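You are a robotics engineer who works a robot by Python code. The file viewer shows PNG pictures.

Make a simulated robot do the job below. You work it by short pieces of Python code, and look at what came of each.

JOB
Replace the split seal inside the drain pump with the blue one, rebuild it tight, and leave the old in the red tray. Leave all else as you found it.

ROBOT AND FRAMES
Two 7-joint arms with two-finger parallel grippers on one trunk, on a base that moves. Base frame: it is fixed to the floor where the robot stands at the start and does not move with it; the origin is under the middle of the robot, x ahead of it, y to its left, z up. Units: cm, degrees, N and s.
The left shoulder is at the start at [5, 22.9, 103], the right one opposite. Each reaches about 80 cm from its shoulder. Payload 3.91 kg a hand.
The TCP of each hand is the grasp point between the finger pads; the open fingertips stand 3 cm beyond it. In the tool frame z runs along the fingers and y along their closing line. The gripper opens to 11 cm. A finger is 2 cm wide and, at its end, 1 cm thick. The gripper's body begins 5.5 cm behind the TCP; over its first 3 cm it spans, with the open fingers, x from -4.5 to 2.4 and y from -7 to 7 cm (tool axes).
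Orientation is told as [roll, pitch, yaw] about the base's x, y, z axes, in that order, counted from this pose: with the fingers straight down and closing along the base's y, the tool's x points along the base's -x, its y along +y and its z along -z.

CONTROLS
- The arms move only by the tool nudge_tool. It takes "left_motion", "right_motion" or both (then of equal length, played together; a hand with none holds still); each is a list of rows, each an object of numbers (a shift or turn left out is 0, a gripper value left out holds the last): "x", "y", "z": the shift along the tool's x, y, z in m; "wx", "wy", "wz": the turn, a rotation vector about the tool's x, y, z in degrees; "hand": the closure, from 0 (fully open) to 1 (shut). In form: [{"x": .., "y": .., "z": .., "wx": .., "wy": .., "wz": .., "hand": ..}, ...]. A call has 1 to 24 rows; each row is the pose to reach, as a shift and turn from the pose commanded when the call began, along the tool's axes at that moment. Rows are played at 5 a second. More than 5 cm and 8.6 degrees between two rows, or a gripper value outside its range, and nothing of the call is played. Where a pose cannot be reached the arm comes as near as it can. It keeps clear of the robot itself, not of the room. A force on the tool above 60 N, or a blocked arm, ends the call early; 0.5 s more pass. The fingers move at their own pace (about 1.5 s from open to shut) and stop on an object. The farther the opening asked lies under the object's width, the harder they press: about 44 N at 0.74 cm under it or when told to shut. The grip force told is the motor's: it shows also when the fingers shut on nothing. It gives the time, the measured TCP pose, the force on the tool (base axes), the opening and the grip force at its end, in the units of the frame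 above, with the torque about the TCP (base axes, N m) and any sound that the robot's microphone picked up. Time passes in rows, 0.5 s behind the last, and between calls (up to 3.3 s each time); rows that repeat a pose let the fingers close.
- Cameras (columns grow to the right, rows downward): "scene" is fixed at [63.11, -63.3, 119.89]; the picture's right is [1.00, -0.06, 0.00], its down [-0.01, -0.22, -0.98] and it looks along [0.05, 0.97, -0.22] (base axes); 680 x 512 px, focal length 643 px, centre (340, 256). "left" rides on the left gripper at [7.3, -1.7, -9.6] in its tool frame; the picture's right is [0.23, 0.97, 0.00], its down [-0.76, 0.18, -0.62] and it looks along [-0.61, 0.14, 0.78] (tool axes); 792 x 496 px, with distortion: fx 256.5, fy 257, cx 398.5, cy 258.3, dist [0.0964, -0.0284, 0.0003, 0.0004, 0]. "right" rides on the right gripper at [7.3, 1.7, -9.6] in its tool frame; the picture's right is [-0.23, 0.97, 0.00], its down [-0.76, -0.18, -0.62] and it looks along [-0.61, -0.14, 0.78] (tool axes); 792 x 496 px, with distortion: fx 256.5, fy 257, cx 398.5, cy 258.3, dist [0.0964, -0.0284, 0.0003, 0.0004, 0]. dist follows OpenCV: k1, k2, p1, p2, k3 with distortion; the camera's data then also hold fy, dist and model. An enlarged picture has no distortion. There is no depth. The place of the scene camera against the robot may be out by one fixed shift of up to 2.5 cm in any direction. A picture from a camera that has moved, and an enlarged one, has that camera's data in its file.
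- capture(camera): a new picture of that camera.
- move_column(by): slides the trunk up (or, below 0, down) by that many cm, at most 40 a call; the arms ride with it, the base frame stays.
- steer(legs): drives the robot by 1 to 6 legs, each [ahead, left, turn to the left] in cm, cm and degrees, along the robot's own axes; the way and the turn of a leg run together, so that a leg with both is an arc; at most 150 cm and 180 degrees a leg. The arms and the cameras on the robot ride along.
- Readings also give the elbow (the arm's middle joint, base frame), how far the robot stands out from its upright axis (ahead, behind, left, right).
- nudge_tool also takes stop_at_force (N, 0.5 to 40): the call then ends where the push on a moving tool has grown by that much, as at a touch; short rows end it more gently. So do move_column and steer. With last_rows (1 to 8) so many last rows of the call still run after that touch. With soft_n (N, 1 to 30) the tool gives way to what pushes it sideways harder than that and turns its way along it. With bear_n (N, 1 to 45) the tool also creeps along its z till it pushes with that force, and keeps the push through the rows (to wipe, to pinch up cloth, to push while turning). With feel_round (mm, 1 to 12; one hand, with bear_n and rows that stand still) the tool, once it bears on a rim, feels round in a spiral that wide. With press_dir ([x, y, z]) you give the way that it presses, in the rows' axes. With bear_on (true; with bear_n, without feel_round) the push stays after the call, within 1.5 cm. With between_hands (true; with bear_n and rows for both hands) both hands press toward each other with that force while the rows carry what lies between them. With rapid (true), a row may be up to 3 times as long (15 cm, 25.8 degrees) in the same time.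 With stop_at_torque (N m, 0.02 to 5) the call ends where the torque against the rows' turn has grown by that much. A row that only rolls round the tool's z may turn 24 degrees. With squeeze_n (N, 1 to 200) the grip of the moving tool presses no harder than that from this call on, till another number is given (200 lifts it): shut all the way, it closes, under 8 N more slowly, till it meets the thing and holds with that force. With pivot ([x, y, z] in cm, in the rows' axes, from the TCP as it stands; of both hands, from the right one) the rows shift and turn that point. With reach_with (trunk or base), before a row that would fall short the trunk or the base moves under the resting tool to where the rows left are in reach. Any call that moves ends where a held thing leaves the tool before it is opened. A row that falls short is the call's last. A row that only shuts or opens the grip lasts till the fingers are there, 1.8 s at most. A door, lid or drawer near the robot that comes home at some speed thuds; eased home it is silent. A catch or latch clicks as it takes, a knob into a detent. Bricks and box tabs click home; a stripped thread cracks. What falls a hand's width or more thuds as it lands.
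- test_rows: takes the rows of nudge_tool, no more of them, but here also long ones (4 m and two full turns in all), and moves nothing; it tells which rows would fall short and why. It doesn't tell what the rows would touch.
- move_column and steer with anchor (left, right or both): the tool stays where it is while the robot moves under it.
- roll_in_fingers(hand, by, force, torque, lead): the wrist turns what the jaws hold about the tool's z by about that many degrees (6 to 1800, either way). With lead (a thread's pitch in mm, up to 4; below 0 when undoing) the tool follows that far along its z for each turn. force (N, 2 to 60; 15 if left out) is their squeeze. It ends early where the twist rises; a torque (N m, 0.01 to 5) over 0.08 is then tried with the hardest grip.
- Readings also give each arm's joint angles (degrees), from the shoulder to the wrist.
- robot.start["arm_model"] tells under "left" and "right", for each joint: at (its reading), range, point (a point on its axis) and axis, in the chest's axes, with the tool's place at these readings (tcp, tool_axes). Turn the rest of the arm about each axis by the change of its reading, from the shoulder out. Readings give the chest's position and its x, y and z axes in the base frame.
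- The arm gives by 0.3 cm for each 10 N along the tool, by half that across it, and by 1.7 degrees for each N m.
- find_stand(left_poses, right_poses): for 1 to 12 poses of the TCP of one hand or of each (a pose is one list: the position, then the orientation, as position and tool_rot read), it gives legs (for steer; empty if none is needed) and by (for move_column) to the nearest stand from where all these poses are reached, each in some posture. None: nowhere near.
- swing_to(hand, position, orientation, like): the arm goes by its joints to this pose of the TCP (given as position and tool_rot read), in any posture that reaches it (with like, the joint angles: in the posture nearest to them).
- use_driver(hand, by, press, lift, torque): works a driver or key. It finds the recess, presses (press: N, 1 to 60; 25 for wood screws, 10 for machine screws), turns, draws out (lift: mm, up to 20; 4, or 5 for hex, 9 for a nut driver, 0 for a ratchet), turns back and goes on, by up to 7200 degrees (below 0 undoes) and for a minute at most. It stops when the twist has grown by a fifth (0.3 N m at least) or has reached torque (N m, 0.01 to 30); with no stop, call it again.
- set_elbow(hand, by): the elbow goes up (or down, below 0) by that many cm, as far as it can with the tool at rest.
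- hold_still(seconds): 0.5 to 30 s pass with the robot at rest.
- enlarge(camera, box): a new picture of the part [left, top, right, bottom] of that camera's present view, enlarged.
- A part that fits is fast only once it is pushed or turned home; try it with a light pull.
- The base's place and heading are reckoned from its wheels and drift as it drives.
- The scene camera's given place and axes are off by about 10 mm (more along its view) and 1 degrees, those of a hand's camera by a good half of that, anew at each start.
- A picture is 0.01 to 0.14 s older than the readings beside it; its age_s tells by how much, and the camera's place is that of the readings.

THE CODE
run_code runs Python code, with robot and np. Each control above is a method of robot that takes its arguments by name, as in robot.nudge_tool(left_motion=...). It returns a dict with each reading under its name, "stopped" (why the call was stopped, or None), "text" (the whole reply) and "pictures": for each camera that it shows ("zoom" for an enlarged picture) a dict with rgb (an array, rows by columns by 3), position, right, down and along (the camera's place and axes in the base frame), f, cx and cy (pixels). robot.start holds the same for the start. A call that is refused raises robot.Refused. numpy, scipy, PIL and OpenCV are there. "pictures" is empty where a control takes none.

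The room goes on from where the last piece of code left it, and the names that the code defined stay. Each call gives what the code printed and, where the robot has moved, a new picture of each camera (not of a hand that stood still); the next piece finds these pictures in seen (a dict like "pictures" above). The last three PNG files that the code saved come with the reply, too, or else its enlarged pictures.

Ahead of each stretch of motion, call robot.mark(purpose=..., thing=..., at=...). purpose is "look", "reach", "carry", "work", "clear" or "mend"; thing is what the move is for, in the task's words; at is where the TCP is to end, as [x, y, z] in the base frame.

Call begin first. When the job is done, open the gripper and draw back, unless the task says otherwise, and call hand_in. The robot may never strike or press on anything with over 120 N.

Request:
begin()

```text
The code runs in /workdir/runs/start0.
clock: 0.0
left_position: [32.43, 26.18, 113.77]
left_tool_rot: [-0.1, 0.1, 0.1]
left_contact_force: [0.2, -0.7, 0.3]
left_moment: [0.02, -0.03, -0.01]
left_gripper_width: 11.0
left_finger_force: 0.1
left_joint angles: [-8.8, 134.0, 44.3, 103.9, -39.0, 102.2, -138.8]
left_elbow: [9.87, 44.04, 125.13]
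right_position: [41.13, -7.37, 109.67]
right_tool_rot: [-0.1, 0.1, 0.0]
right_contact_force: [0.1, -0.3, 0.6]
right_moment: [0.02, -0.02, 0.0]
right_gripper_width: 11.0
right_finger_force: 0.0
right_joint angles: [113.1, 21.8, -72.9, 87.6, -67.5, 115.2, -105.8]
right_elbow: [31.9, -32.62, 115.02]
trunk travel left (down, up): [-25.0, 25.3]
robot x, y, heading: [-0.04, 0.06, -0.2]
stands out: [45.5, 29.5, 51.7, 39.4]
chest position: [-0.03, -0.08, 102.9]
chest axes: [[1.0, 0.0, 0.0], [0.0, 1.0, 0.0], [0.0, 0.0, 1.0]]
at 0 s; pictures: scene, right, left
```

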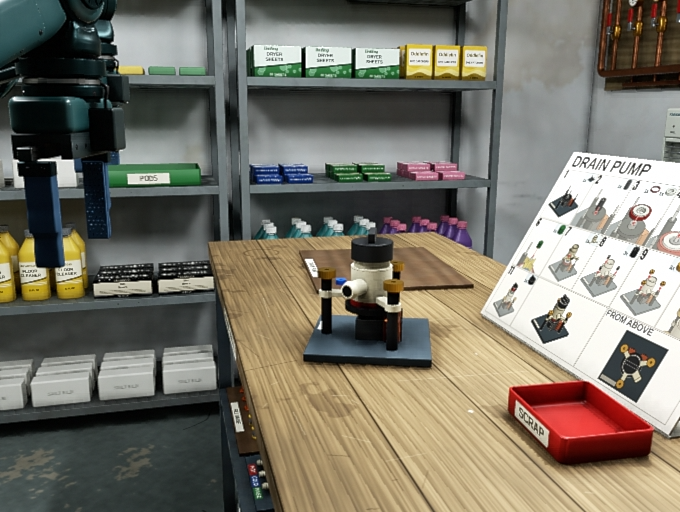

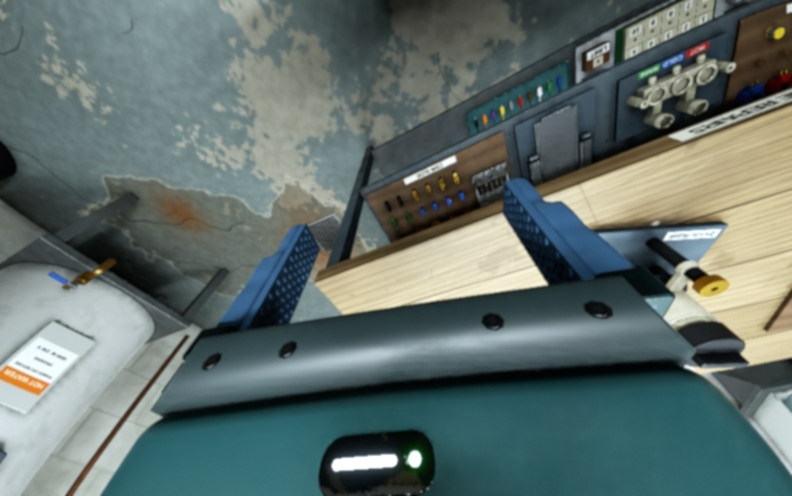

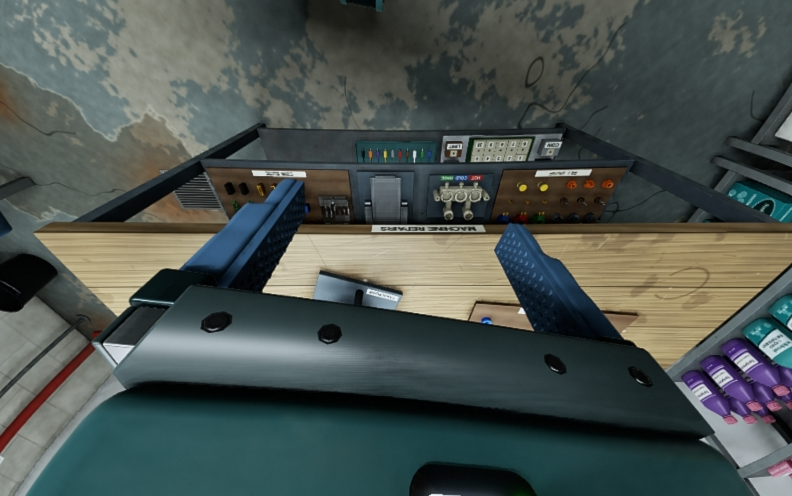

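```python
from PIL import Image
import cv2, os
def save(p,name): Image.fromarray(p['rgb']).save(name)
r=robot.enlarge(camera="scene", box=[470,140,680,440]); print(r['text']); save(r['pictures']['zoom'],'card.png')
r=robot.enlarge(camera="scene", box=[290,225,450,375]); save(r['pictures']['zoom'],'pump.png')
print({k:v for k,v in r['pictures']['zoom'].items() if k!='rgb'}, r['pictures']['zoom']['rgb'].shape)
print(robot.start.keys()); print(robot.start['arm_model'])
for k,p in robot.start['pictures'].items(): print(k,{a:b for a,b in p.items() if a!='rgb'})
```

```text
1.71 times; it has an f, cx and cy of its own
{'position': array([ 63.11, -63.3 , 119.89]), 'right': array([ 0.9985, -0.0557,  0.    ]), 'down': array([-0.0121, -0.2173, -0.976 ]), 'along': array([ 0.0543,  0.9745, -0.2176]), 'f': 2195.5, 'cx': 237.6, 'cy': 105.8, 'age_s': 0.023} (512, 680, 3)
dict_keys(['stopped', 'text', 'clock', 'left_position', 'left_tool_rot', 'left_contact_force', 'left_moment', 'left_gripper_width', 'left_finger_force', 'left_joint angles', 'left_elbow', 'right_position', 'right_tool_rot', 'right_contact_force', 'right_moment', 'right_gripper_width', 'right_finger_force', 'right_joint angles', 'right_elbow', 'trunk travel left (down, up)', 'robot x, y, heading', 'stands out', 'chest position', 'chest axes', 'pictures', 'arm_model'])
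{'left': {'at': [-8.77, 134.0, 44.31, 103.94, -39.0, 102.16, -138.77], 'range': [[-66.0, 170.0], [-23.0, 147.0], [-147.0, 147.0], [2.0, 144.0], [-164.0, 164.0], [-115.0, 115.0], [-172.0, 172.0]], 'point': [[5.0, 16.46, 0.0], [5.0, 22.9, 0.0], [5.99, 29.59, 6.38], [9.85, 44.23, 22.06], [17.49, 39.21, 25.6], [32.49, 26.06, 29.9], [32.49, 26.06, 24.4]], 'axis': [[0.0, -1.0, 0.0], [0.9883, 0.0, -0.1525], [-0.1059, -0.7193, -0.6865], [0.6119, 0.4971, -0.6152], [-0.7352, 0.6443, -0.2107], [0.6591, 0.7521, 0.0], [-0.0001, 0.0, 1.0]], 'slides': [False, False, False, False, False, False, False], 'tcp': [32.49, 26.06, 10.9], 'tool_axes': [[-1.0, 0.0, -0.0001], [0.0, 1.0, 0.0], [0.0001, 0.0, -1.0]]}, 'right': {'at': [113.1, 21.81, -72.87, 87.57, -67.49, 115.16, -105.84], 'range': [[-66.0, 170.0], [-23.0, 147.0], [-147.0, 147.0], [2.0, 144.0], [-164.0, 164.0], [-115.0, 115.0], [-172.0, 172.0]], 'point': [[5.0, -16.46, 0.0], [5.0, -22.9, 0.0], [12.94, -26.36, 3.39], [31.9, -32.64, 12.11], [35.96, -25.1, 16.89], [41.0, -7.34, 25.56], [41.0, -7.34, 20.06]], 'axis': [[0.0, -1.0, 0.0], [0.3923, 0.0, -0.9199], [0.854, -0.3716, 0.3642], [-0.4755, -0.2734, 0.8361], [0.2472, 0.8707, 0.4252], [-0.962, 0.273, 0.0001], [-0.0001, 0.0001, -1.0]], 'slides': [False, False, False, False, False, False, False], 'tcp': [41.0, -7.34, 6.56], 'tool_axes': [[-1.0, 0.0001, 0.0001], [0.0001, 1.0, 0.0001], [-0.0001, 0.0001, -1.0]]}}
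scene {'position': array([ 63.11, -63.3 , 119.89]), 'right': array([ 0.9985, -0.0557,  0.    ]), 'down': array([-0.0121, -0.2173, -0.976 ]), 'along': array([ 0.0543,  0.9745, -0.2176]), 'f': 643.2, 'cx': 340.0, 'cy': 256.0, 'age_s': 0.023}
right {'position': array([ 33.58,  -5.59, 119.16]), 'right': array([2.283e-01, 9.736e-01, 1.000e-04]), 'down': array([ 0.7609, -0.1785,  0.6238]), 'along': array([ 0.6074, -0.1423, -0.7815]), 'f': 256.5, 'cx': 398.5, 'cy': 258.3, 'fy': 257.0, 'dist': array([ 0.0964, -0.0284,  0.0003,  0.0004,  0.    ]), 'model': 'radial', 'age_s': 0.023}
left {'position': array([ 25.4 ,  24.22, 123.38]), 'right': array([-0.2273,  0.9738,  0.0015]), 'down': array([0.7624, 0.1769, 0.6224]), 'along': array([ 0.6059,  0.1426, -0.7826]), 'f': 256.5, 'cx': 398.5, 'cy': 258.3, 'fy': 257.0, 'dist': array([ 0.0964, -0.0284,  0.0003,  0.0004,  0.    ]), 'model': 'radial', 'age_s': 0.026}
at 0 s; pictures: card.png, pump.png
```

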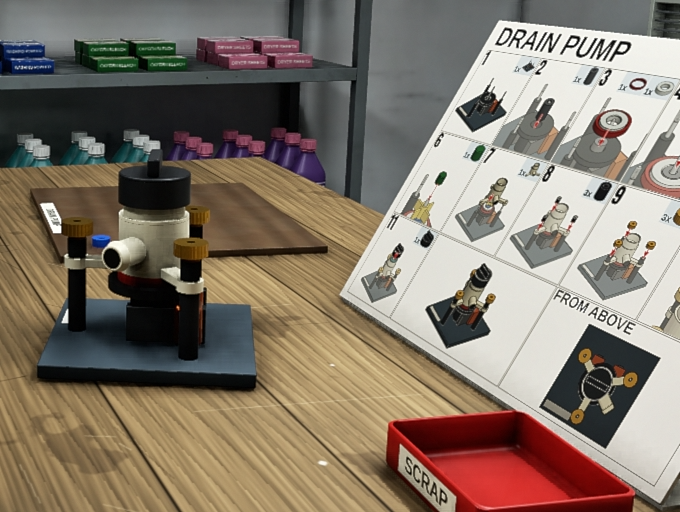

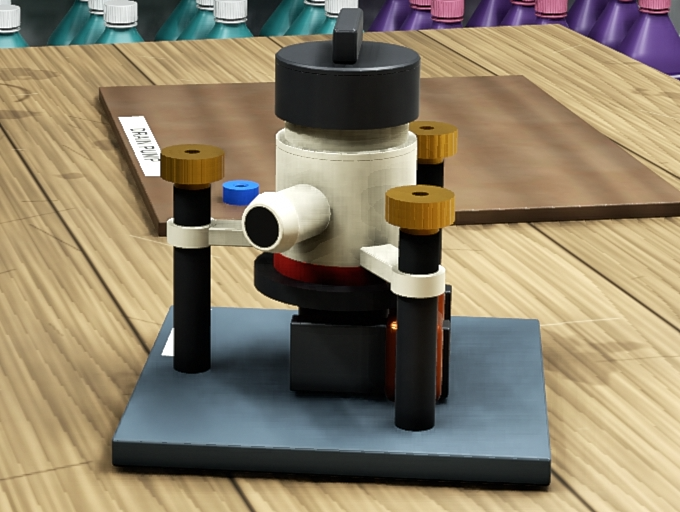

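```python
for i,b in enumerate([[545,160,680,250],[510,215,630,305],[590,235,680,325]]):
    r=robot.enlarge(camera="scene", box=b); save(r['pictures']['zoom'],f'c{i}.png')
```

```text
at 0 s; pictures: c0.png, c1.png, c2.png
```

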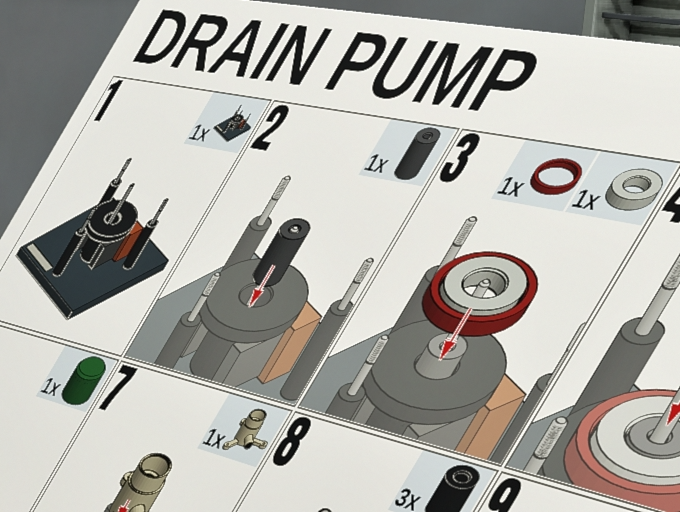

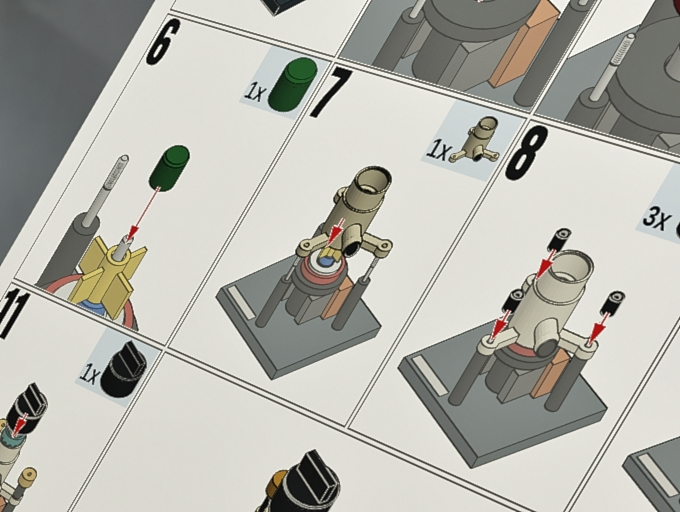

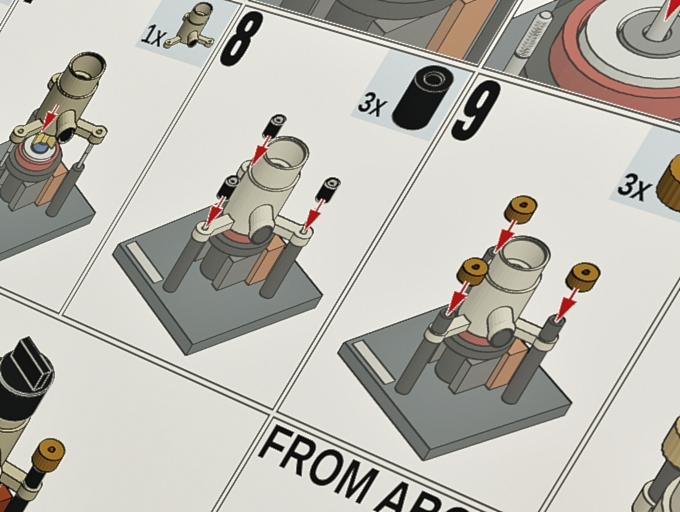

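```python
for i,b in enumerate([[480,270,600,360],[585,310,680,410],[315,255,385,310]]):
    r=robot.enlarge(camera="scene", box=b); save(r['pictures']['zoom'],f'c{i}.png')
```

```text
at 0 s; pictures: c0.png, c1.png, c2.png
```

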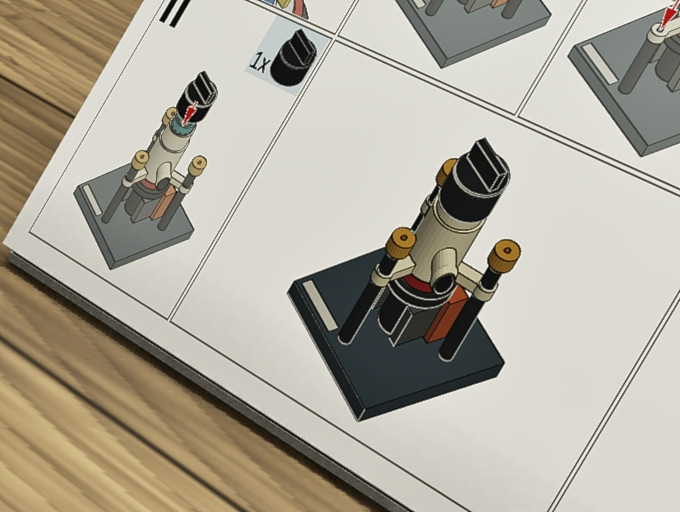

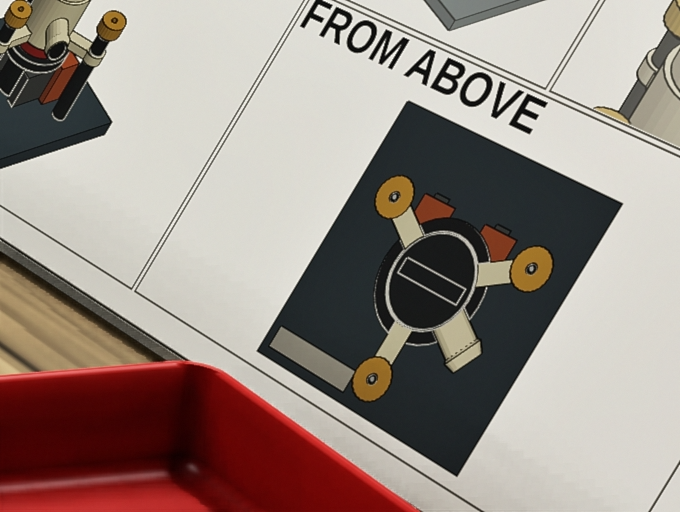

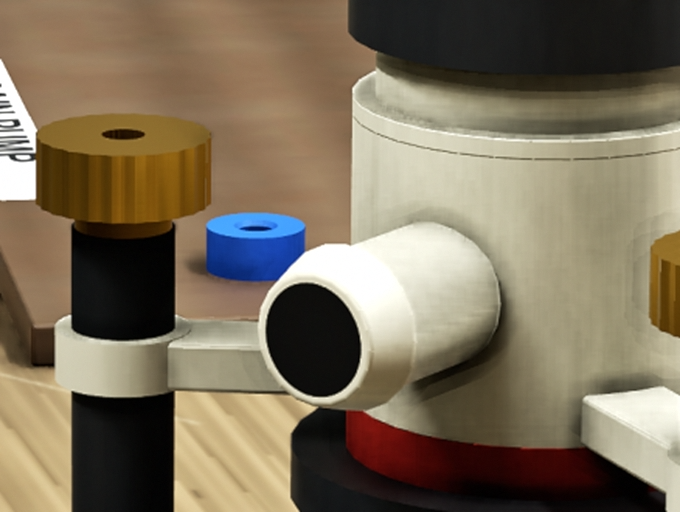

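```python
from scipy.spatial.transform import Rotation as Rot
from scipy.optimize import least_squares
np.set_printoptions(precision=3,suppress=True,linewidth=160)
def ray(p,u,v):
    if 'dist' in p and p['dist'] is not None and np.any(p['dist']):
        K=np.array([[p['f'],0,p['cx']],[0,p.get('fy',p['f']),p['cy']],[0,0,1.]])
        x,y=cv2.undistortPointsIter(np.array([[[u,v]]],float),K,np.array(p['dist']),None,None,(3,100,1e-9))[0,0]
    else:
        x,y=(u-p['cx'])/p['f'],(v-p['cy'])/p.get('fy',p['f'])
    d=p['along']+x*p['right']+y*p['down']
    return np.array(p['position']),d/np.linalg.norm(d)
def proj(p,P):
    P=np.atleast_2d(P)-p['position']
    c=np.stack([P@p['right'],P@p['down'],P@p['along']],1)
    x,y=c[:,0]/c[:,2],c[:,1]/c[:,2]
    if 'dist' in p and p['dist'] is not None:
        k1,k2,p1,p2,k3=p['dist']; r2=x*x+y*y; f=1+k1*r2+k2*r2*r2+k3*r2**3
        x,y=x*f+2*p1*x*y+p2*(r2+2*x*x), y*f+p1*(r2+2*y*y)+2*p2*x*y
    return np.stack([p['f']*x+p['cx'],p.get('fy',p['f'])*y+p['cy']],1)
def atz(p,u,v,z):
    o,d=ray(p,u,v); return o+d*(z-o[2])/d[2]
def tri(rays):
    A=np.zeros((3,3));b=np.zeros(3)
    for o,d in rays:
        M=np.eye(3)-np.outer(d,d);A+=M;b+=M@o
    P=np.linalg.solve(A,b)
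    return P,[round(float(np.linalg.norm(np.cross(P-o,d))),3) for o,d in rays]
Z={}
def zoom(cam,box,name):
    p=robot.enlarge(camera=cam,box=[int(b) for b in box])['pictures']['zoom']; Z[name]=p; save(p,name+'.png'); return p
zoom('right',[600,200,792,370],'r0')
zoom('left',[300,230,540,350],'l0')
zoom('scene',[290,225,480,375],'s0')
for k in Z: print(k,{a:b for a,b in Z[k].items() if a!='rgb'},Z[k]['rgb'].shape)
```

```text
r0 {'position': array([ 33.58,  -5.59, 119.16]), 'right': array([0.228, 0.974, 0.   ]), 'down': array([ 0.761, -0.178,  0.624]), 'along': array([ 0.607, -0.142, -0.781]), 'f': 793.3, 'cx': -464.1, 'cy': 171.6, 'age_s': 0.023} (498, 792, 3)
l0 {'position': array([ 25.4 ,  24.22, 123.38]), 'right': array([-0.227,  0.974,  0.002]), 'down': array([0.762, 0.177, 0.622]), 'along': array([ 0.606,  0.143, -0.783]), 'f': 864.7, 'cx': 327.5, 'cy': 144.2, 'age_s': 0.026} (498, 792, 3)
s0 {'position': array([ 63.11, -63.3 , 119.89]), 'right': array([ 0.999, -0.056,  0.   ]), 'down': array([-0.012, -0.217, -0.976]), 'along': array([ 0.054,  0.975, -0.218]), 'f': 2195.5, 'cx': 186.4, 'cy': 105.8, 'age_s': 0.023} (512, 680, 3)
at 0 s; pictures: r0.png, l0.png, s0.png
```

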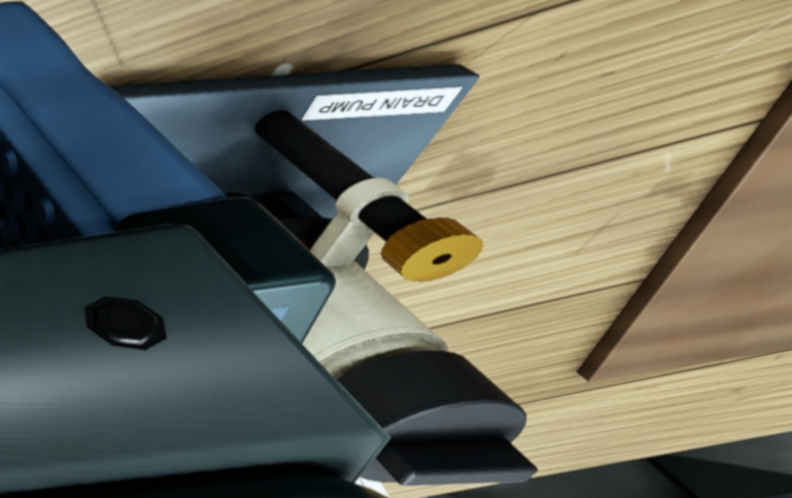

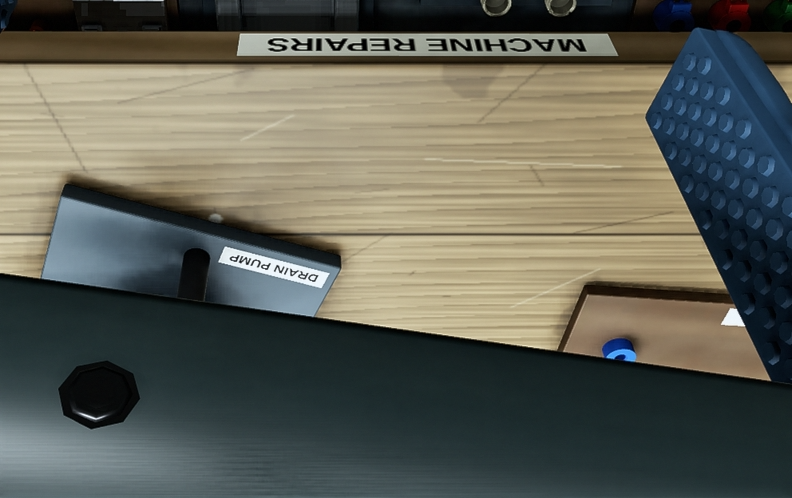

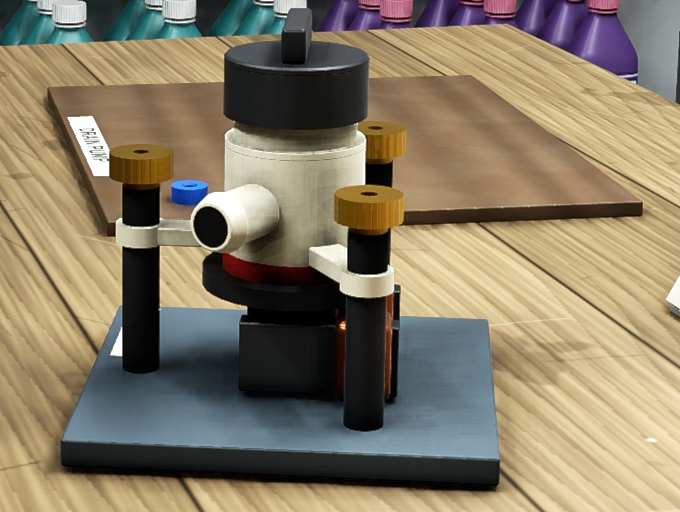

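```python
r0,l0,s0=Z['r0'],Z['l0'],Z['s0']
print('nutA top',tri([ray(r0,441,259),ray(s0,141,150)]))
print('plate corner far-left top',tri([ray(r0,479,75),ray(l0,341,268),ray(s0,120,307)]), tri([ray(r0,479,75),ray(l0,341,268)]))
print('plate corner near-left top',tri([ray(l0,62,196),ray(s0,62,441)]))
print('post base',tri([ray(r0,272,123),ray(l0,197,258),ray(s0,141,368)]))
print('blue seal',tri([ray(l0,620,356),ray(s0,189,185)]))
print('mat corner left',tri([ray(l0,583,294),ray(s0,109,223)]))
print('mat corner right',tri([ray(r0,589,380),ray(s0,643,203)]))
print('white spot',tri([ray(r0,283,68),ray(l0,215,217)]))
```

```text
nutA top (array([65.573, 25.958, 96.844]), [1.357, 1.357])
plate corner far-left top (array([64.255, 34.325, 86.955]), [0.868, 1.074, 1.939]) (array([63.561, 34.033, 86.322]), [0.097, 0.097])
plate corner near-left top (array([61.804, 17.391, 87.583]), [1.323, 1.323])
post base (array([64.978, 25.446, 87.146]), [0.923, 0.92, 1.841])
blue seal (array([68.859, 55.091, 87.442]), [1.757, 1.757])
mat corner left (array([64.233, 50.517, 86.695]), [1.701, 1.701])
mat corner right (array([95.293, 55.478, 86.214]), [1.226, 1.226])
white spot (array([62.042, 25.834, 85.16 ]), [0.022, 0.022])
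at 0 s; pictures: none, as the robot has not moved
```

```python
obs={'nutA':[(r0,441,259),(s0,141,150)],'c1':[(r0,479,75),(l0,341,268),(s0,120,307)],'c2':[(l0,62,196),(s0,62,441)],
'post':[(r0,272,123),(l0,197,258),(s0,141,368)],'seal':[(l0,620,356),(s0,189,185)],'m1':[(l0,583,294),(s0,109,223)],'m2':[(r0,589,380),(s0,643,203)]}
def adj(p,x):
    q=dict(p); R=Rot.from_rotvec(np.radians(x[3:6])).as_matrix(); q['position']=p['position']+x[:3]
    for k in('right','down','along'): q[k]=R@p[k]
    return q
names=list(obs)
def res(x):
    s=adj(s0,x[:6]); out=[]
    for i,n in enumerate(names):
        P=x[6+3*i:9+3*i]
        for p,u,v in obs[n]:
            out+=list((proj(s if p is s0 else p,P)[0]-[u,v])/3)
    out+=list(x[:3]/2)+list(x[3:6]/0.8)
    out+=[(x[6+3*1+2]-x[6+3*2+2])*10,(x[6+3*1+2]-x[6+3*3+2])*10,(x[6+3*5+2]-x[6+3*6+2])*10]
    return out
x0=np.concatenate([np.zeros(6)]+[tri([ray(*o) for o in obs[n]])[0] for n in names])
f=least_squares(res,x0); print(f.x[:6],f.cost)
for i,n in enumerate(names): print(n,f.x[6+3*i:9+3*i])
SADJ=f.x[:6]; S=adj(s0,SADJ)
zp=f.x[6+3+2]; zn=f.x[8]
for n,(u,v) in dict(c3=(499,461),c4=(489,319),postB=(364,424)).items(): print(n,atz(S,u,v,zp))
for n,(u,v) in dict(B=(369,194),C=(376,128)).items(): print(n,atz(S,u,v,zn))
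sc=adj(robot.start['pictures']['scene'],SADJ)
for n,(u,v) in dict(tray1=(509,387),tray2=(583,381),tray3=(653,427),tray4=(559,437)).items(): print(n,atz(sc,u,v,88))
for n,(u,v) in dict(card1=(481,316),card2=(668,437),tbl1=(209,241),tbl2=(436,233),tbl3=(275,511)).items(): print(n,atz(sc,u,v,85.1))
for n,(u,v) in dict(m3=(48,87),m4=(471,75)).items(): print(n,atz(S,u,v,85.7))
```

```text
[-0.563 -1.247 -0.848 -0.593 -0.45   0.963] 3.7395909287028886
nutA [64.298 25.022 96.181]
c1 [63.521 33.975 86.391]
c2 [61.092 16.996 86.401]
post [64.385 25.225 86.42 ]
seal [67.524 54.5   86.547]
m1 [63.018 50.013 85.739]
m2 [93.311 53.904 85.759]
c3 [78.023 14.657 86.391]
c4 [80.602 31.717 86.391]
postB [73.238 18.633 86.391]
B [73.108 18.097 96.181]
C [74.727 28.988 96.181]
tray1 [84.693  2.638 88.   ]
tray2 [93.865  4.093 88.   ]
tray3 [96.399 -7.012 88.   ]
tray4 [86.193 -8.767 88.   ]
card1 [90.304 36.67  85.1  ]
card2 [100.039  -3.832  85.1  ]
tbl1 [35.593 97.722 85.1  ]
tbl2 [ 96.066 108.56   85.1  ]
tbl3 [ 59.143 -15.544  85.1  ]
m3 [59.007 83.927 85.7  ]
m4 [89.092 87.786 85.7  ]
at 0 s; pictures: none, as the robot has not moved
```

```python
zoom('left',[150,160,350,300],'fl')
zoom('left',[470,210,670,350],'fr')
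zoom('scene',[0,80,200,290],'fs')
L=robot.start['pictures']['left']
for u,v in [(50,232),(200,232),(430,233),(780,232)]: print(atz(L,u,v,85.1))
print(atz(L,362,8,5),atz(L,262,127,0),atz(L,560,124,0))
```

```text
[ 62.573 -25.66   85.1  ]
[57.098 -2.812 85.1  ]
[48.234 35.316 85.1  ]
[35.474 90.959 85.1  ]
[19.859 11.048  5.   ] [ 64.799 -25.909   0.   ] [35.487 96.416 -0.   ]
at 0 s; pictures: fl.png, fr.png, fs.png
```

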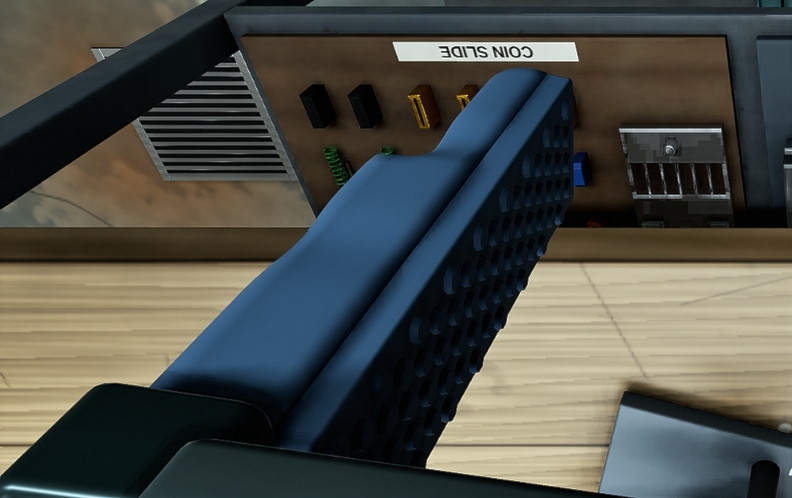

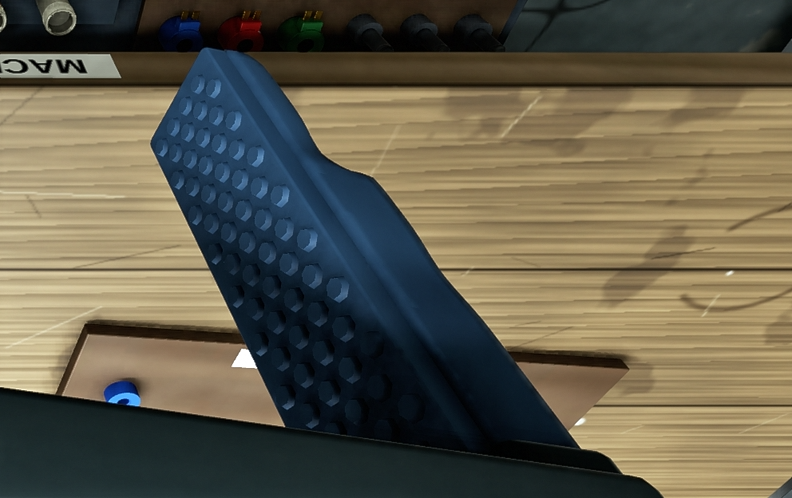

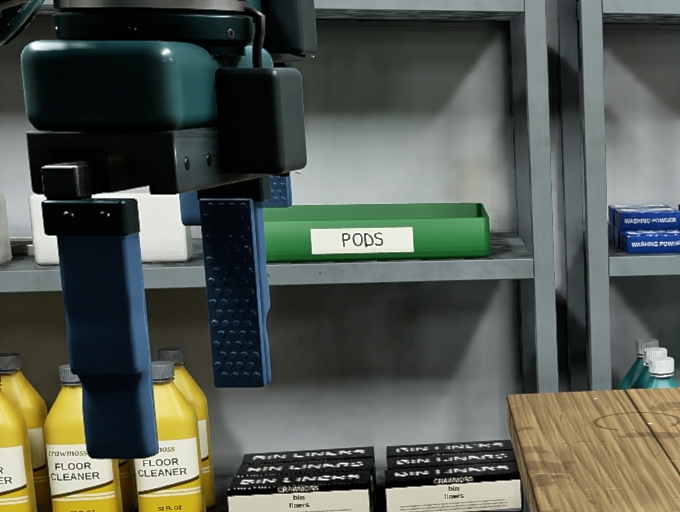

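```python
R0=np.diag([-1.,1,-1])
def Rof(rpy): return Rot.from_euler('xyz',rpy,degrees=True).as_matrix()@R0
def rpy_of(R): return Rot.from_matrix(R@R0.T).as_euler('xyz',degrees=True)
st=robot.start
Pl=np.array(st['left_position']);Rl=Rof(st['left_tool_rot'])
def intool(p,P,R):
    q=dict(p); q['position']=R.T@(p['position']-P)
    for k in('right','down','along'): q[k]=R.T@p[k]
    return q
def atplane(p,u,v,ax,val):
    o,d=ray(p,u,v); return o+d*(val-o[ax])/d[ax]
fl=intool(Z['fl'],Pl,Rl); fr=intool(Z['fr'],Pl,Rl)
print(fl['position'],fl['right'],fl['down'],fl['along'])
print('L inner', atplane(fl,571,79,0,1), atplane(fl,574,187,0,-1), atplane(fl,325,450,0,1))
for uv in [(503,70),(436,152),(380,155),(305,235),(152,387)]: print(atplane(fl,*uv,0,1))
print('R inner', atplane(fr,206,47,0,1), atplane(fr,151,145,0,-1), atplane(fr,445,445,0,1))
for uv in [(250,52),(318,152),(373,178),(440,268),(578,446)]: print(atplane(fr,*uv,0,1))
AM=st['arm_model']
def fk(hand,q):
    m=AM[hand]; T=np.eye(4); pts=[]
    for i in range(7):
        a=np.array(m['axis'][i]);a=a/np.linalg.norm(a);p=np.array(m['point'][i])
        pts.append((T@np.r_[p,1])[:3])
        Rm=Rot.from_rotvec(a*np.radians(q[i]-m['at'][i])).as_matrix()
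        Ti=np.eye(4);Ti[:3,:3]=Rm;Ti[:3,3]=p-Rm@p; T=T@Ti
    return (T@np.r_[m['tcp'],1])[:3], T[:3,:3]@np.array(m['tool_axes']).T, np.array(pts)
print(fk('left',AM['left']['at'])[:2])
poses=[[64.3,25,97.5,0,0,-9],[73.1,18.1,97.5,0,0,13],[74.7,29,97.5,0,0,13],[70.7,24,112,0,0,13],[67.5,54.5,88.5,0,0,13],[75,62,88.5,0,0,13]]
print(robot.find_stand(left_poses=poses)['text'])
print(robot.find_stand(left_poses=poses,right_poses=[[70.7,24,97,0,0,13],[90,-2,92,0,0,13]])['text'])
```

```text
[ 7.05  -1.964 -9.594] [ 0.226  0.974 -0.003] [-0.762  0.174 -0.624] [-0.608  0.143  0.781]
L inner [ 1.    -5.328  2.89 ] [-1.    -5.389  3.328] [ 1.    -5.226 -4.396]
[ 1.    -6.193  2.729]
[ 1.    -6.155  0.293]
[ 1.    -6.65  -0.003]
[ 1.    -6.638 -1.715]
[ 1.    -6.69  -4.019]
R inner [1.    5.98  3.223] [-1.     6.002  3.221] [ 1.    5.74 -4.26]
[1.    6.82  3.381]
[1.    6.755 0.688]
[1.    7.406 0.291]
[ 1.     7.385 -1.467]
[ 1.     7.426 -4.01 ]
(array([32.49, 26.06, 10.9 ]), array([[-1.,  0.,  0.],
       [ 0.,  1.,  0.],
       [-0.,  0., -1.]]))
legs: [[22.5, 7.5, 0.0], [0.0, 0.0, -15.0]]
by: 0.0
legs: None
by: None
at 0 s; pictures: scene
```

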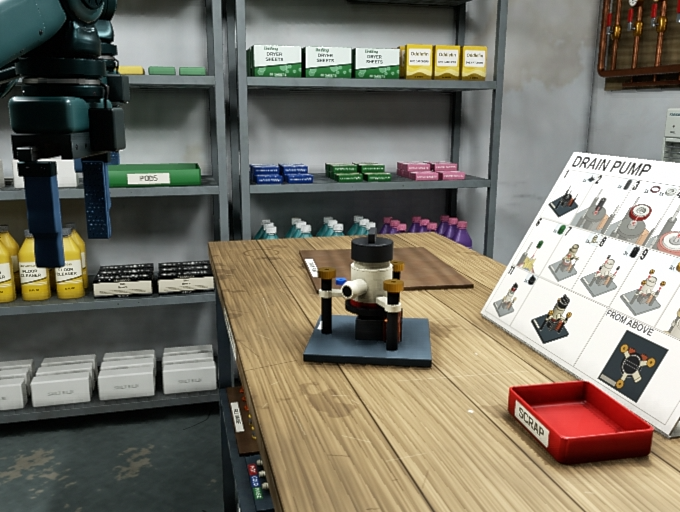

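```python
zoom('left',[280,0,460,110],'b1')
zoom('right',[0,0,300,250],'b2')
zoom('scene',[170,300,340,512],'b3')
Rr=robot.start['pictures']['right']
print(atz(Rr,10,160,5),atz(Rr,10,160,100))
```

```text
[  35.251 -170.546    5.   ] [ 33.86  -33.275 100.   ]
at 0 s; pictures: b1.png, b2.png, b3.png
```

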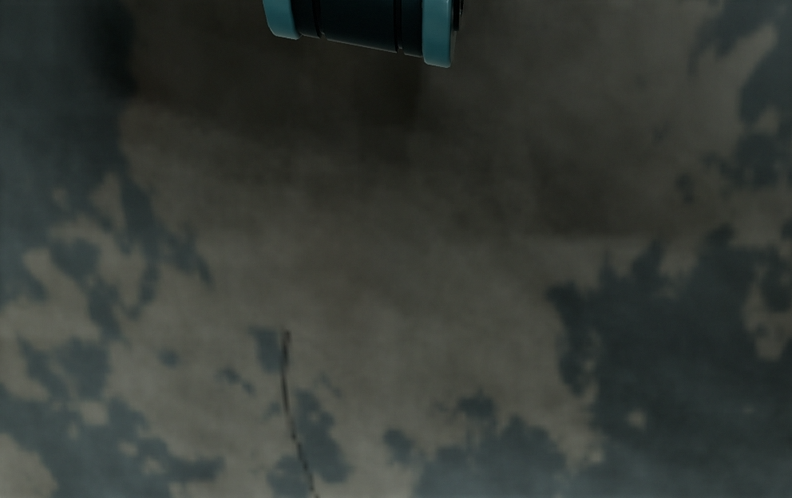

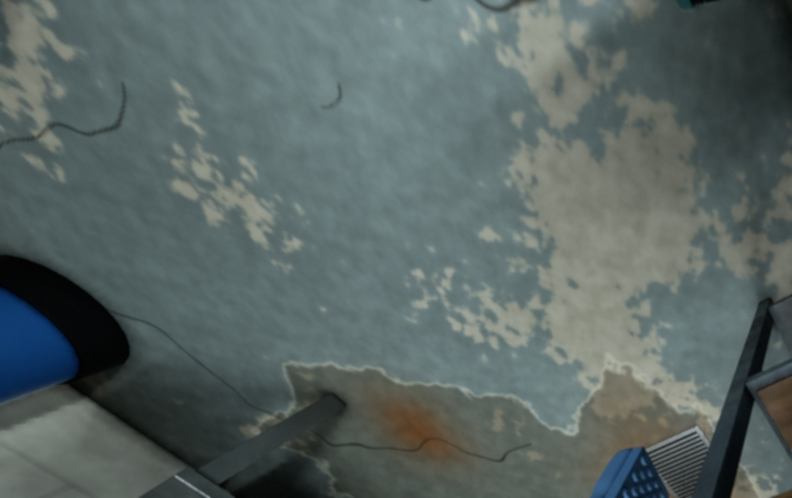

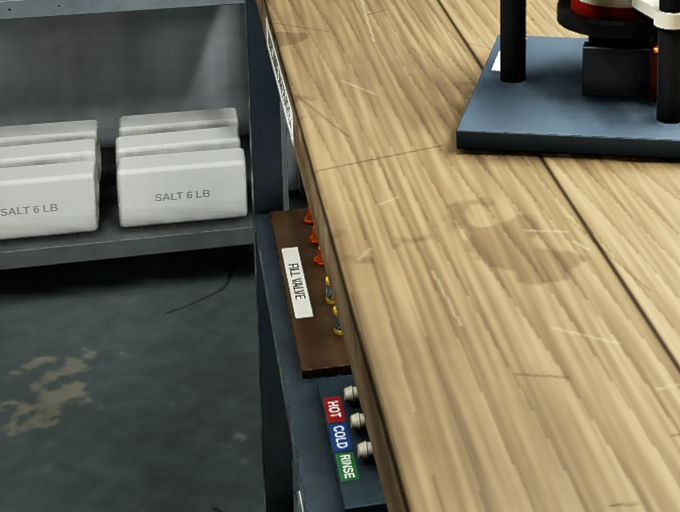

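```python
print(tri([ray(Z['b1'],272,36),ray(Z['b2'],684,7)]))
for z in (10,30,50,70): print(atz(Z['b1'],272,36,z),atz(Z['b1'],450,66,z))
n_=np.array([np.cos(np.radians(13)),np.sin(np.radians(13)),0]);t_=np.array([-n_[1],n_[0],0])
def ik(hand,P,R,q0,w=0.02):
    rg=np.array(AM[hand]['range'])
    def f(q):
        p,Rm,_=fk(hand,q)
        return np.r_[p-P,30*Rot.from_matrix(Rm@R.T).as_rotvec(),w*np.radians(q-q0)]
    s=least_squares(f,np.clip(q0,rg[:,0]+.1,rg[:,1]-.1),bounds=(rg[:,0],rg[:,1]))
    return s.x,np.linalg.norm(s.fun[:6])
def chest(P,bn,bt,hd,cz):
    B=bn*n_+bt*t_+np.array([0,0,cz]); Rz=Rot.from_euler('z',hd,degrees=True).as_matrix()
    return Rz.T@(np.array(P)-B),Rz
def path(hand,q,P,R,N=8):
    p0,Ra,_=fk(hand,q); rv=Rot.from_matrix(R@Ra.T).as_rotvec()
    for k in range(1,N+1):
        q,e=ik(hand,p0+(P-p0)*k/N,Rot.from_rotvec(rv*k/N).as_matrix()@Ra,q,0.3)
    return ik(hand,P,R,q)
for bn,bt,hd,cz in [(26,2,13,103),(26,2,13,115),(26,-4,13,115),(26,2,13,125)]:
    print('--',bn,bt,hd,cz)
    q=np.array(AM['left']['at'])
    for nm,P,yaw in [('A',[64.3,25,98],-9),('B',[73.1,18.1,98],-9),('C',[74.7,29,98],30),('seal',[67.5,54.5,88.8],13),('mat',[76,62,88.8],13)]:
        Pc,Rz=chest(P,bn,bt,hd,cz); q,e=path('left',q,Pc,Rz.T@Rof([0,0,yaw])); print(nm,q.round(0),round(e,2),fk('left',q)[2][3]+[0,0,cz])
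    q=np.array(AM['right']['at'])
    for nm,P,yaw in [('pump',[70.7,24,96],40),('B',[73.1,18.1,98],90),('tray',[88,-2,90],13)]:
        Pc,Rz=chest(P,bn,bt,hd,cz); q,e=path('right',q,Pc,Rz.T@Rof([0,0,yaw])); print(nm,q.round(0),round(e,2),fk('right',q)[2][3]+[0,0,cz])
```

```text
(array([20.851, -5.298, 32.596]), [14.124, 14.124])
[20.706  5.22  10.   ] [19.385 17.835 10.   ]
[21.534  8.571 30.   ] [20.446 18.961 30.   ]
[22.362 11.923 50.   ] [21.507 20.088 50.   ]
[23.19  15.274 70.   ] [22.568 21.214 70.   ]
-- 26 2 13 103
A [ -66.  147.   86.  104.  -68.   92. -131.] 2.35 [ 29.797  38.115 113.895]
B [ -66.  147.   83.  101.  -70.   81. -135.] 11.48 [ 29.834  38.123 113.801]
C [ -66.  147.   80.   88.  -70.   88. -109.] 6.02 [ 29.872  38.136 113.695]
seal [ -66.  128.   62.   81.  -74.   84. -156.] 0.0 [ 23.958  46.369 110.412]
mat [ -66.  143.   45.   52.  -58.   77. -172.] 3.44 [ 29.082  40.249 112.175]
pump [ 100.    0.  -82.   67.  -83.  101. -139.] 0.0 [ 35.442 -21.007 108.901]
B [  94.   11.  -69.   87.  -90.  111. -172.] 6.69 [ 35.681 -27.039 105.589]
tray [  87.   30.  -72.   61. -100.  103. -150.] 0.0 [ 32.907 -36.535 102.372]
-- 26 2 13 115
A [ -66.  147.   67.  111.  -74.   71. -130.] 3.16 [ 29.987  38.247 125.259]
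B [ -66.  147.   68.  106.  -74.   65. -134.] 12.22 [ 29.981  38.236 125.291]
C [ -66.  147.   63.   95.  -71.   69. -108.] 6.74 [ 30.009  38.296 125.131]
seal [ -66.  137.   34.   80.  -62.   58. -160.] 0.0 [ 27.153  43.128 123.073]
mat [ -66.  147.   23.   63.  -45.   54. -172.] 5.76 [ 29.893  39.125 124.068]
pump [  89.    2.  -89.   72.  -91.   91. -137.] 0.0 [ 36.051 -21.978 114.698]
B [  95.   14.  -94.   92.  -90.   87. -172.] 6.05 [ 35.402 -28.704 117.67 ]
tray [  87.   31.  -96.   61.  -89.   82. -150.] 0.0 [ 32.628 -36.987 113.163]
-- 26 -4 13 115
A [ -59.  147.   56.  110.  -70.   67. -137.] 0.0 [ 28.654  38.406 127.851]
B [ -66.  147.   66.  103.  -73.   68. -138.] 7.78 [ 29.993  38.259 125.225]
C [ -66.  147.   59.   89.  -69.   71. -115.] 3.04 [ 30.022  38.341 125.031]
seal [ -66.  134.   32.   74.  -59.   59. -170.] 0.0 [ 25.917  44.625 122.459]
mat [ -66.  141.   25.   63.  -52.   54. -172.] 7.63 [ 28.351  41.585 123.409]
pump [  90.  -10.  -90.   58.  -90.   90. -139.] 0.0 [ 35.192 -15.581 114.984]
B [  94.    5.  -92.   83.  -90.   87. -172.] 5.64 [ 35.972 -23.684 117.288]
tray [  86.   24.  -95.   60.  -90.   83. -144.] 0.0 [ 34.074 -33.64  112.879]
-- 26 2 13 125
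A [ -66.  147.   51.  115.  -81.   54. -129.] 6.49 [ 30.037  38.481 134.772]
B [ -66.  147.   55.  110.  -78.   51. -133.] 15.05 [ 30.033  38.409 134.897]
C [ -66.  147.   49.  100.  -73.   53. -107.] 9.81 [ 30.037  38.513 134.722]
seal [ -66.  147.   13.   84.  -45.   34. -167.] 4.1 [ 29.775  39.399 133.897]
mat [ -66.  147.   14.   74.  -42.   38. -172.] 10.56 [ 29.781  39.384 133.905]
pump [  80.    1.  -95.   68.  -97.   82. -139.] 0.0 [ 35.551 -21.364 119.58 ]
B [  96.   11. -113.   90.  -90.   67. -172.] 5.49 [ 35.696 -26.877 127.651]
tray [  84.   24. -114.   52.  -78.   66. -154.] 0.0 [ 33.705 -34.065 120.936]
at 0 s; pictures: none, as the robot has not moved
```

```python
zoom('scene',[510,225,570,280],'c0')
zoom('scene',[615,175,680,262],'c1')
zoom('scene',[545,235,605,295],'c2')
```

```text
at 0 s; pictures: c0.png, c1.png, c2.png
```

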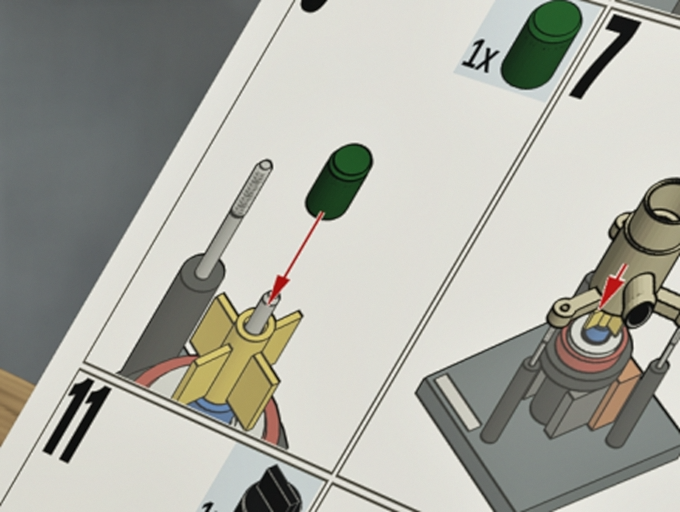

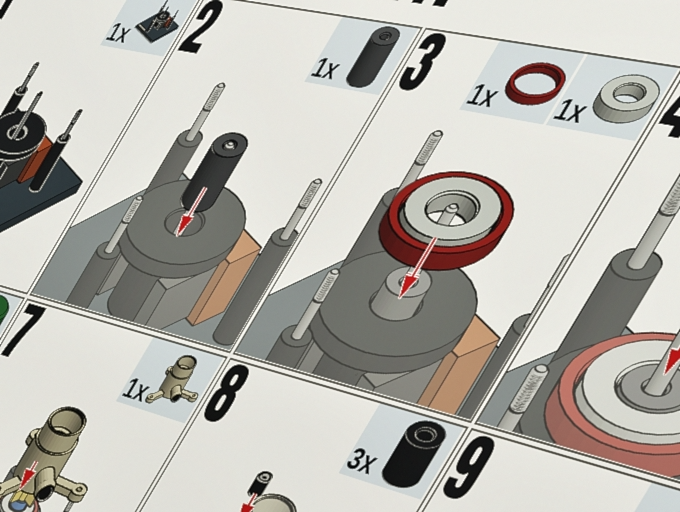

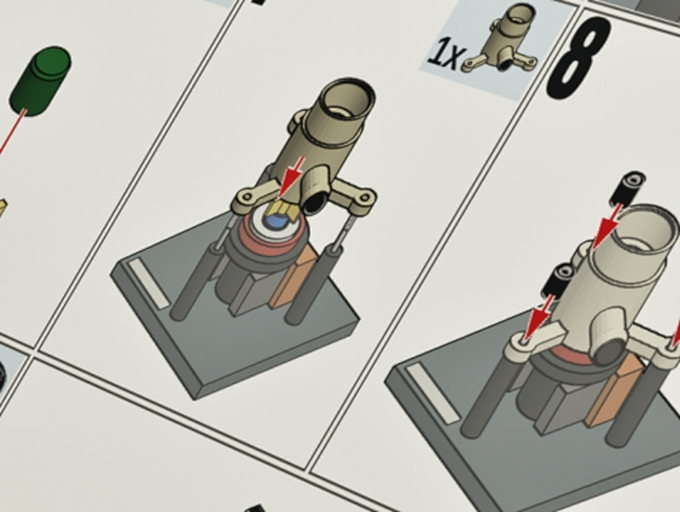

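```python
rng=np.random.default_rng(0)
for bn,bt,hd,cz in [(28,2,13,115),(28,2,13,103)]:
  for nm,P,yaw in [('A',[64.3,25,98],-9)]:
    Pc,Rz=chest(P,bn,bt,hd,cz); out=[]
    for k in range(40):
        rg=np.array(AM['left']['range']); q0=rng.uniform(rg[:,0],rg[:,1])
        q,e=ik('left',Pc,Rz.T@Rof([0,0,yaw]),q0)
        if e<0.05: out.append(np.r_[q,fk('left',q)[2][3]+[0,0,cz]])
    out=np.array(out); print(cz); print(out[np.argsort(out[:,-1])].round(0))
```

```text
115
[[  67.   24.  -60.  110.   76. -115.   55.   32.   34.  105.]
 [  67.   24.  -60.  110.   76. -115.   55.   32.   34.  105.]
 [  67.   24.  -60.  110.   76. -115.   55.   32.   34.  105.]
 [  67.   24.  -60.  110.   76. -115.   55.   32.   34.  105.]
 [  67.   24.  -60.  110.   76. -115.   55.   32.   34.  105.]
 [  68.   25.  -61.  110.   76. -114.   55.   32.   34.  105.]
 [  84.   30.  -79.  110.  -92.   99. -123.   33.   37.  112.]
 [  84.   30.  -80.  110.  -92.   99. -123.   33.   37.  113.]
 [  91.   31.  -88.  110.   92.  -92.   57.   33.   37.  116.]
 [ 100.   30.  -97.  110.   97.  -85.   57.   32.   37.  119.]
 [ 112.   27. -112.  110.  -75.   73. -126.   32.   36.  125.]]
103
[[  90.   25.  -64.  104.   97. -115.   59.   34.   34.  104.]
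 [  90.   25.  -64.  104.   97. -115.   59.   34.   34.  104.]
 [  90.   25.  -64.  104.   97. -115.   59.   34.   34.  104.]
 [  90.   25.  -64.  104.  -83.  115. -121.   34.   34.  104.]
 [  90.   25.  -64.  104.  -83.  115. -121.   34.   34.  104.]
 [ 103.   28.  -79.  104.  -75.  103. -124.   32.   36.  110.]
 [ 115.   29.  -94.  104.  113.  -93.   52.   30.   36.  115.]
 [ 115.   29.  -94.  104.  113.  -93.   52.   30.   36.  115.]
 [ 117.   29.  -96.  104.  114.  -91.   52.   30.   36.  115.]
 [ 119.   29.  -99.  104.  -64.   90. -129.   30.   36.  116.]
 [ 124.   28. -105.  104.  -60.   85. -131.   29.   36.  119.]
 [ 138.   23. -122.  104.  131.  -74.   41.   26.   33.  124.]
 [ 142.   19. -128.  104.  -43.   70. -143.   24.   32.  126.]
 [ 145.   17. -132.  104.  -39.   68. -146.   23.   31.  127.]]
at 0 s; pictures: none, as the robot has not moved
```

```python
robot.mark(purpose="reach", thing="drain pump", at=[52.5,41.0,125.8])
r=robot.move_column(by=12); print(r['stopped'])
r=robot.steer(legs=[[27.0,6.7,13]]); print(r['text'])
last=r
```

```text
None
clock: 8.4
left_position: [51.38, 40.9, 125.91]
left_tool_rot: [0.1, 0.0, 11.8]
left_contact_force: [-0.3, -0.2, 0.0]
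left_moment: [0.0, 0.0, 0.01]
left_gripper_width: 11.0
left_finger_force: 0.0
left_joint angles: [-8.8, 134.0, 44.4, 103.9, -39.0, 102.3, -138.8]
left_elbow: [25.59, 54.02, 136.99]
right_position: [66.6, 9.84, 121.54]
right_tool_rot: [0.0, 0.0, 11.7]
right_contact_force: [-0.5, -0.3, 0.2]
right_moment: [0.01, -0.01, 0.0]
right_gripper_width: 11.0
right_finger_force: 0.1
right_joint angles: [113.1, 21.8, -72.8, 87.5, -67.5, 115.3, -105.9]
right_elbow: [63.03, -16.83, 127.23]
trunk travel left (down, up): [-36.9, 13.4]
robot x, y, heading: [25.05, 8.89, 11.8]
stands out: [45.5, 29.5, 51.7, 39.4]
chest position: [24.94, 8.7, 114.92]
chest axes: [[0.9792, 0.203, 0.0], [-0.203, 0.9792, 0.0], [0.0, 0.0, 1.0]]
stops so far: 1
stopped in leg 1: the robot was blocked (the scanner: something stands in the base's way); the commanded pose is now the measured one
at 8 s; pictures: scene, right, left
```

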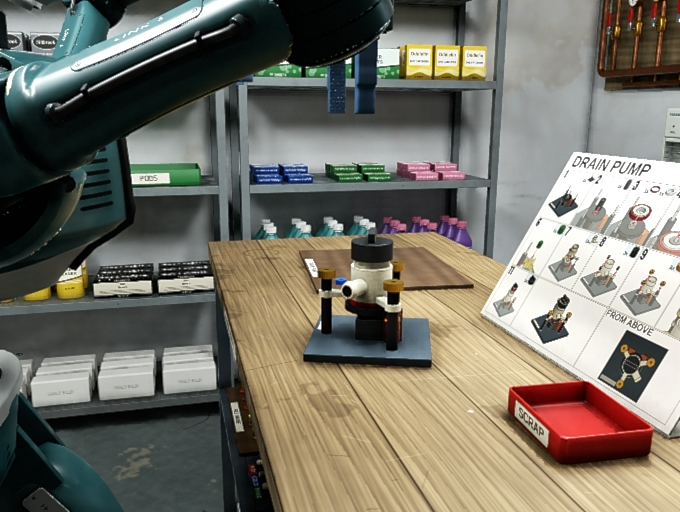

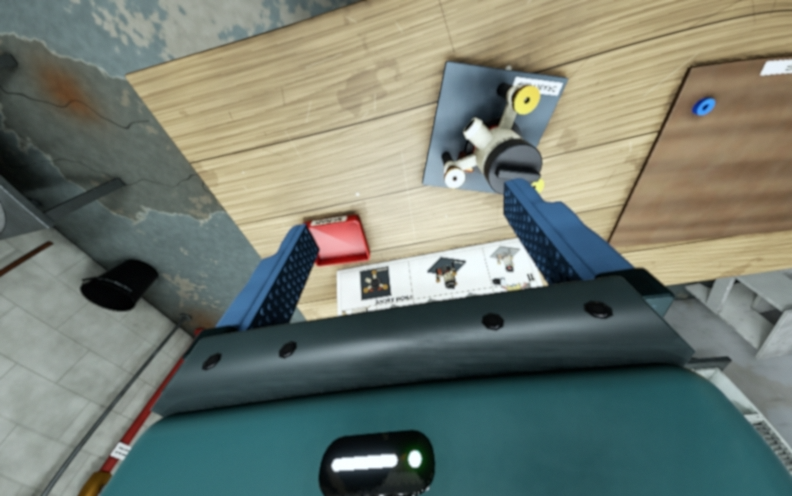

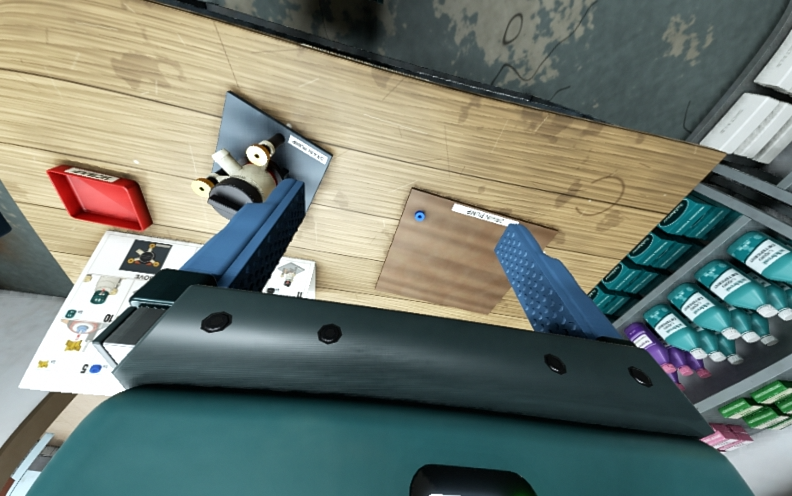

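```python
P1=dict(seen); ST1=last
zoom('left',[15,310,135,400],'c0')
zoom('left',[170,85,350,225],'l1')
zoom('right',[405,50,585,205],'r1')
```

```text
at 8 s; pictures: c0.png, l1.png, r1.png
```

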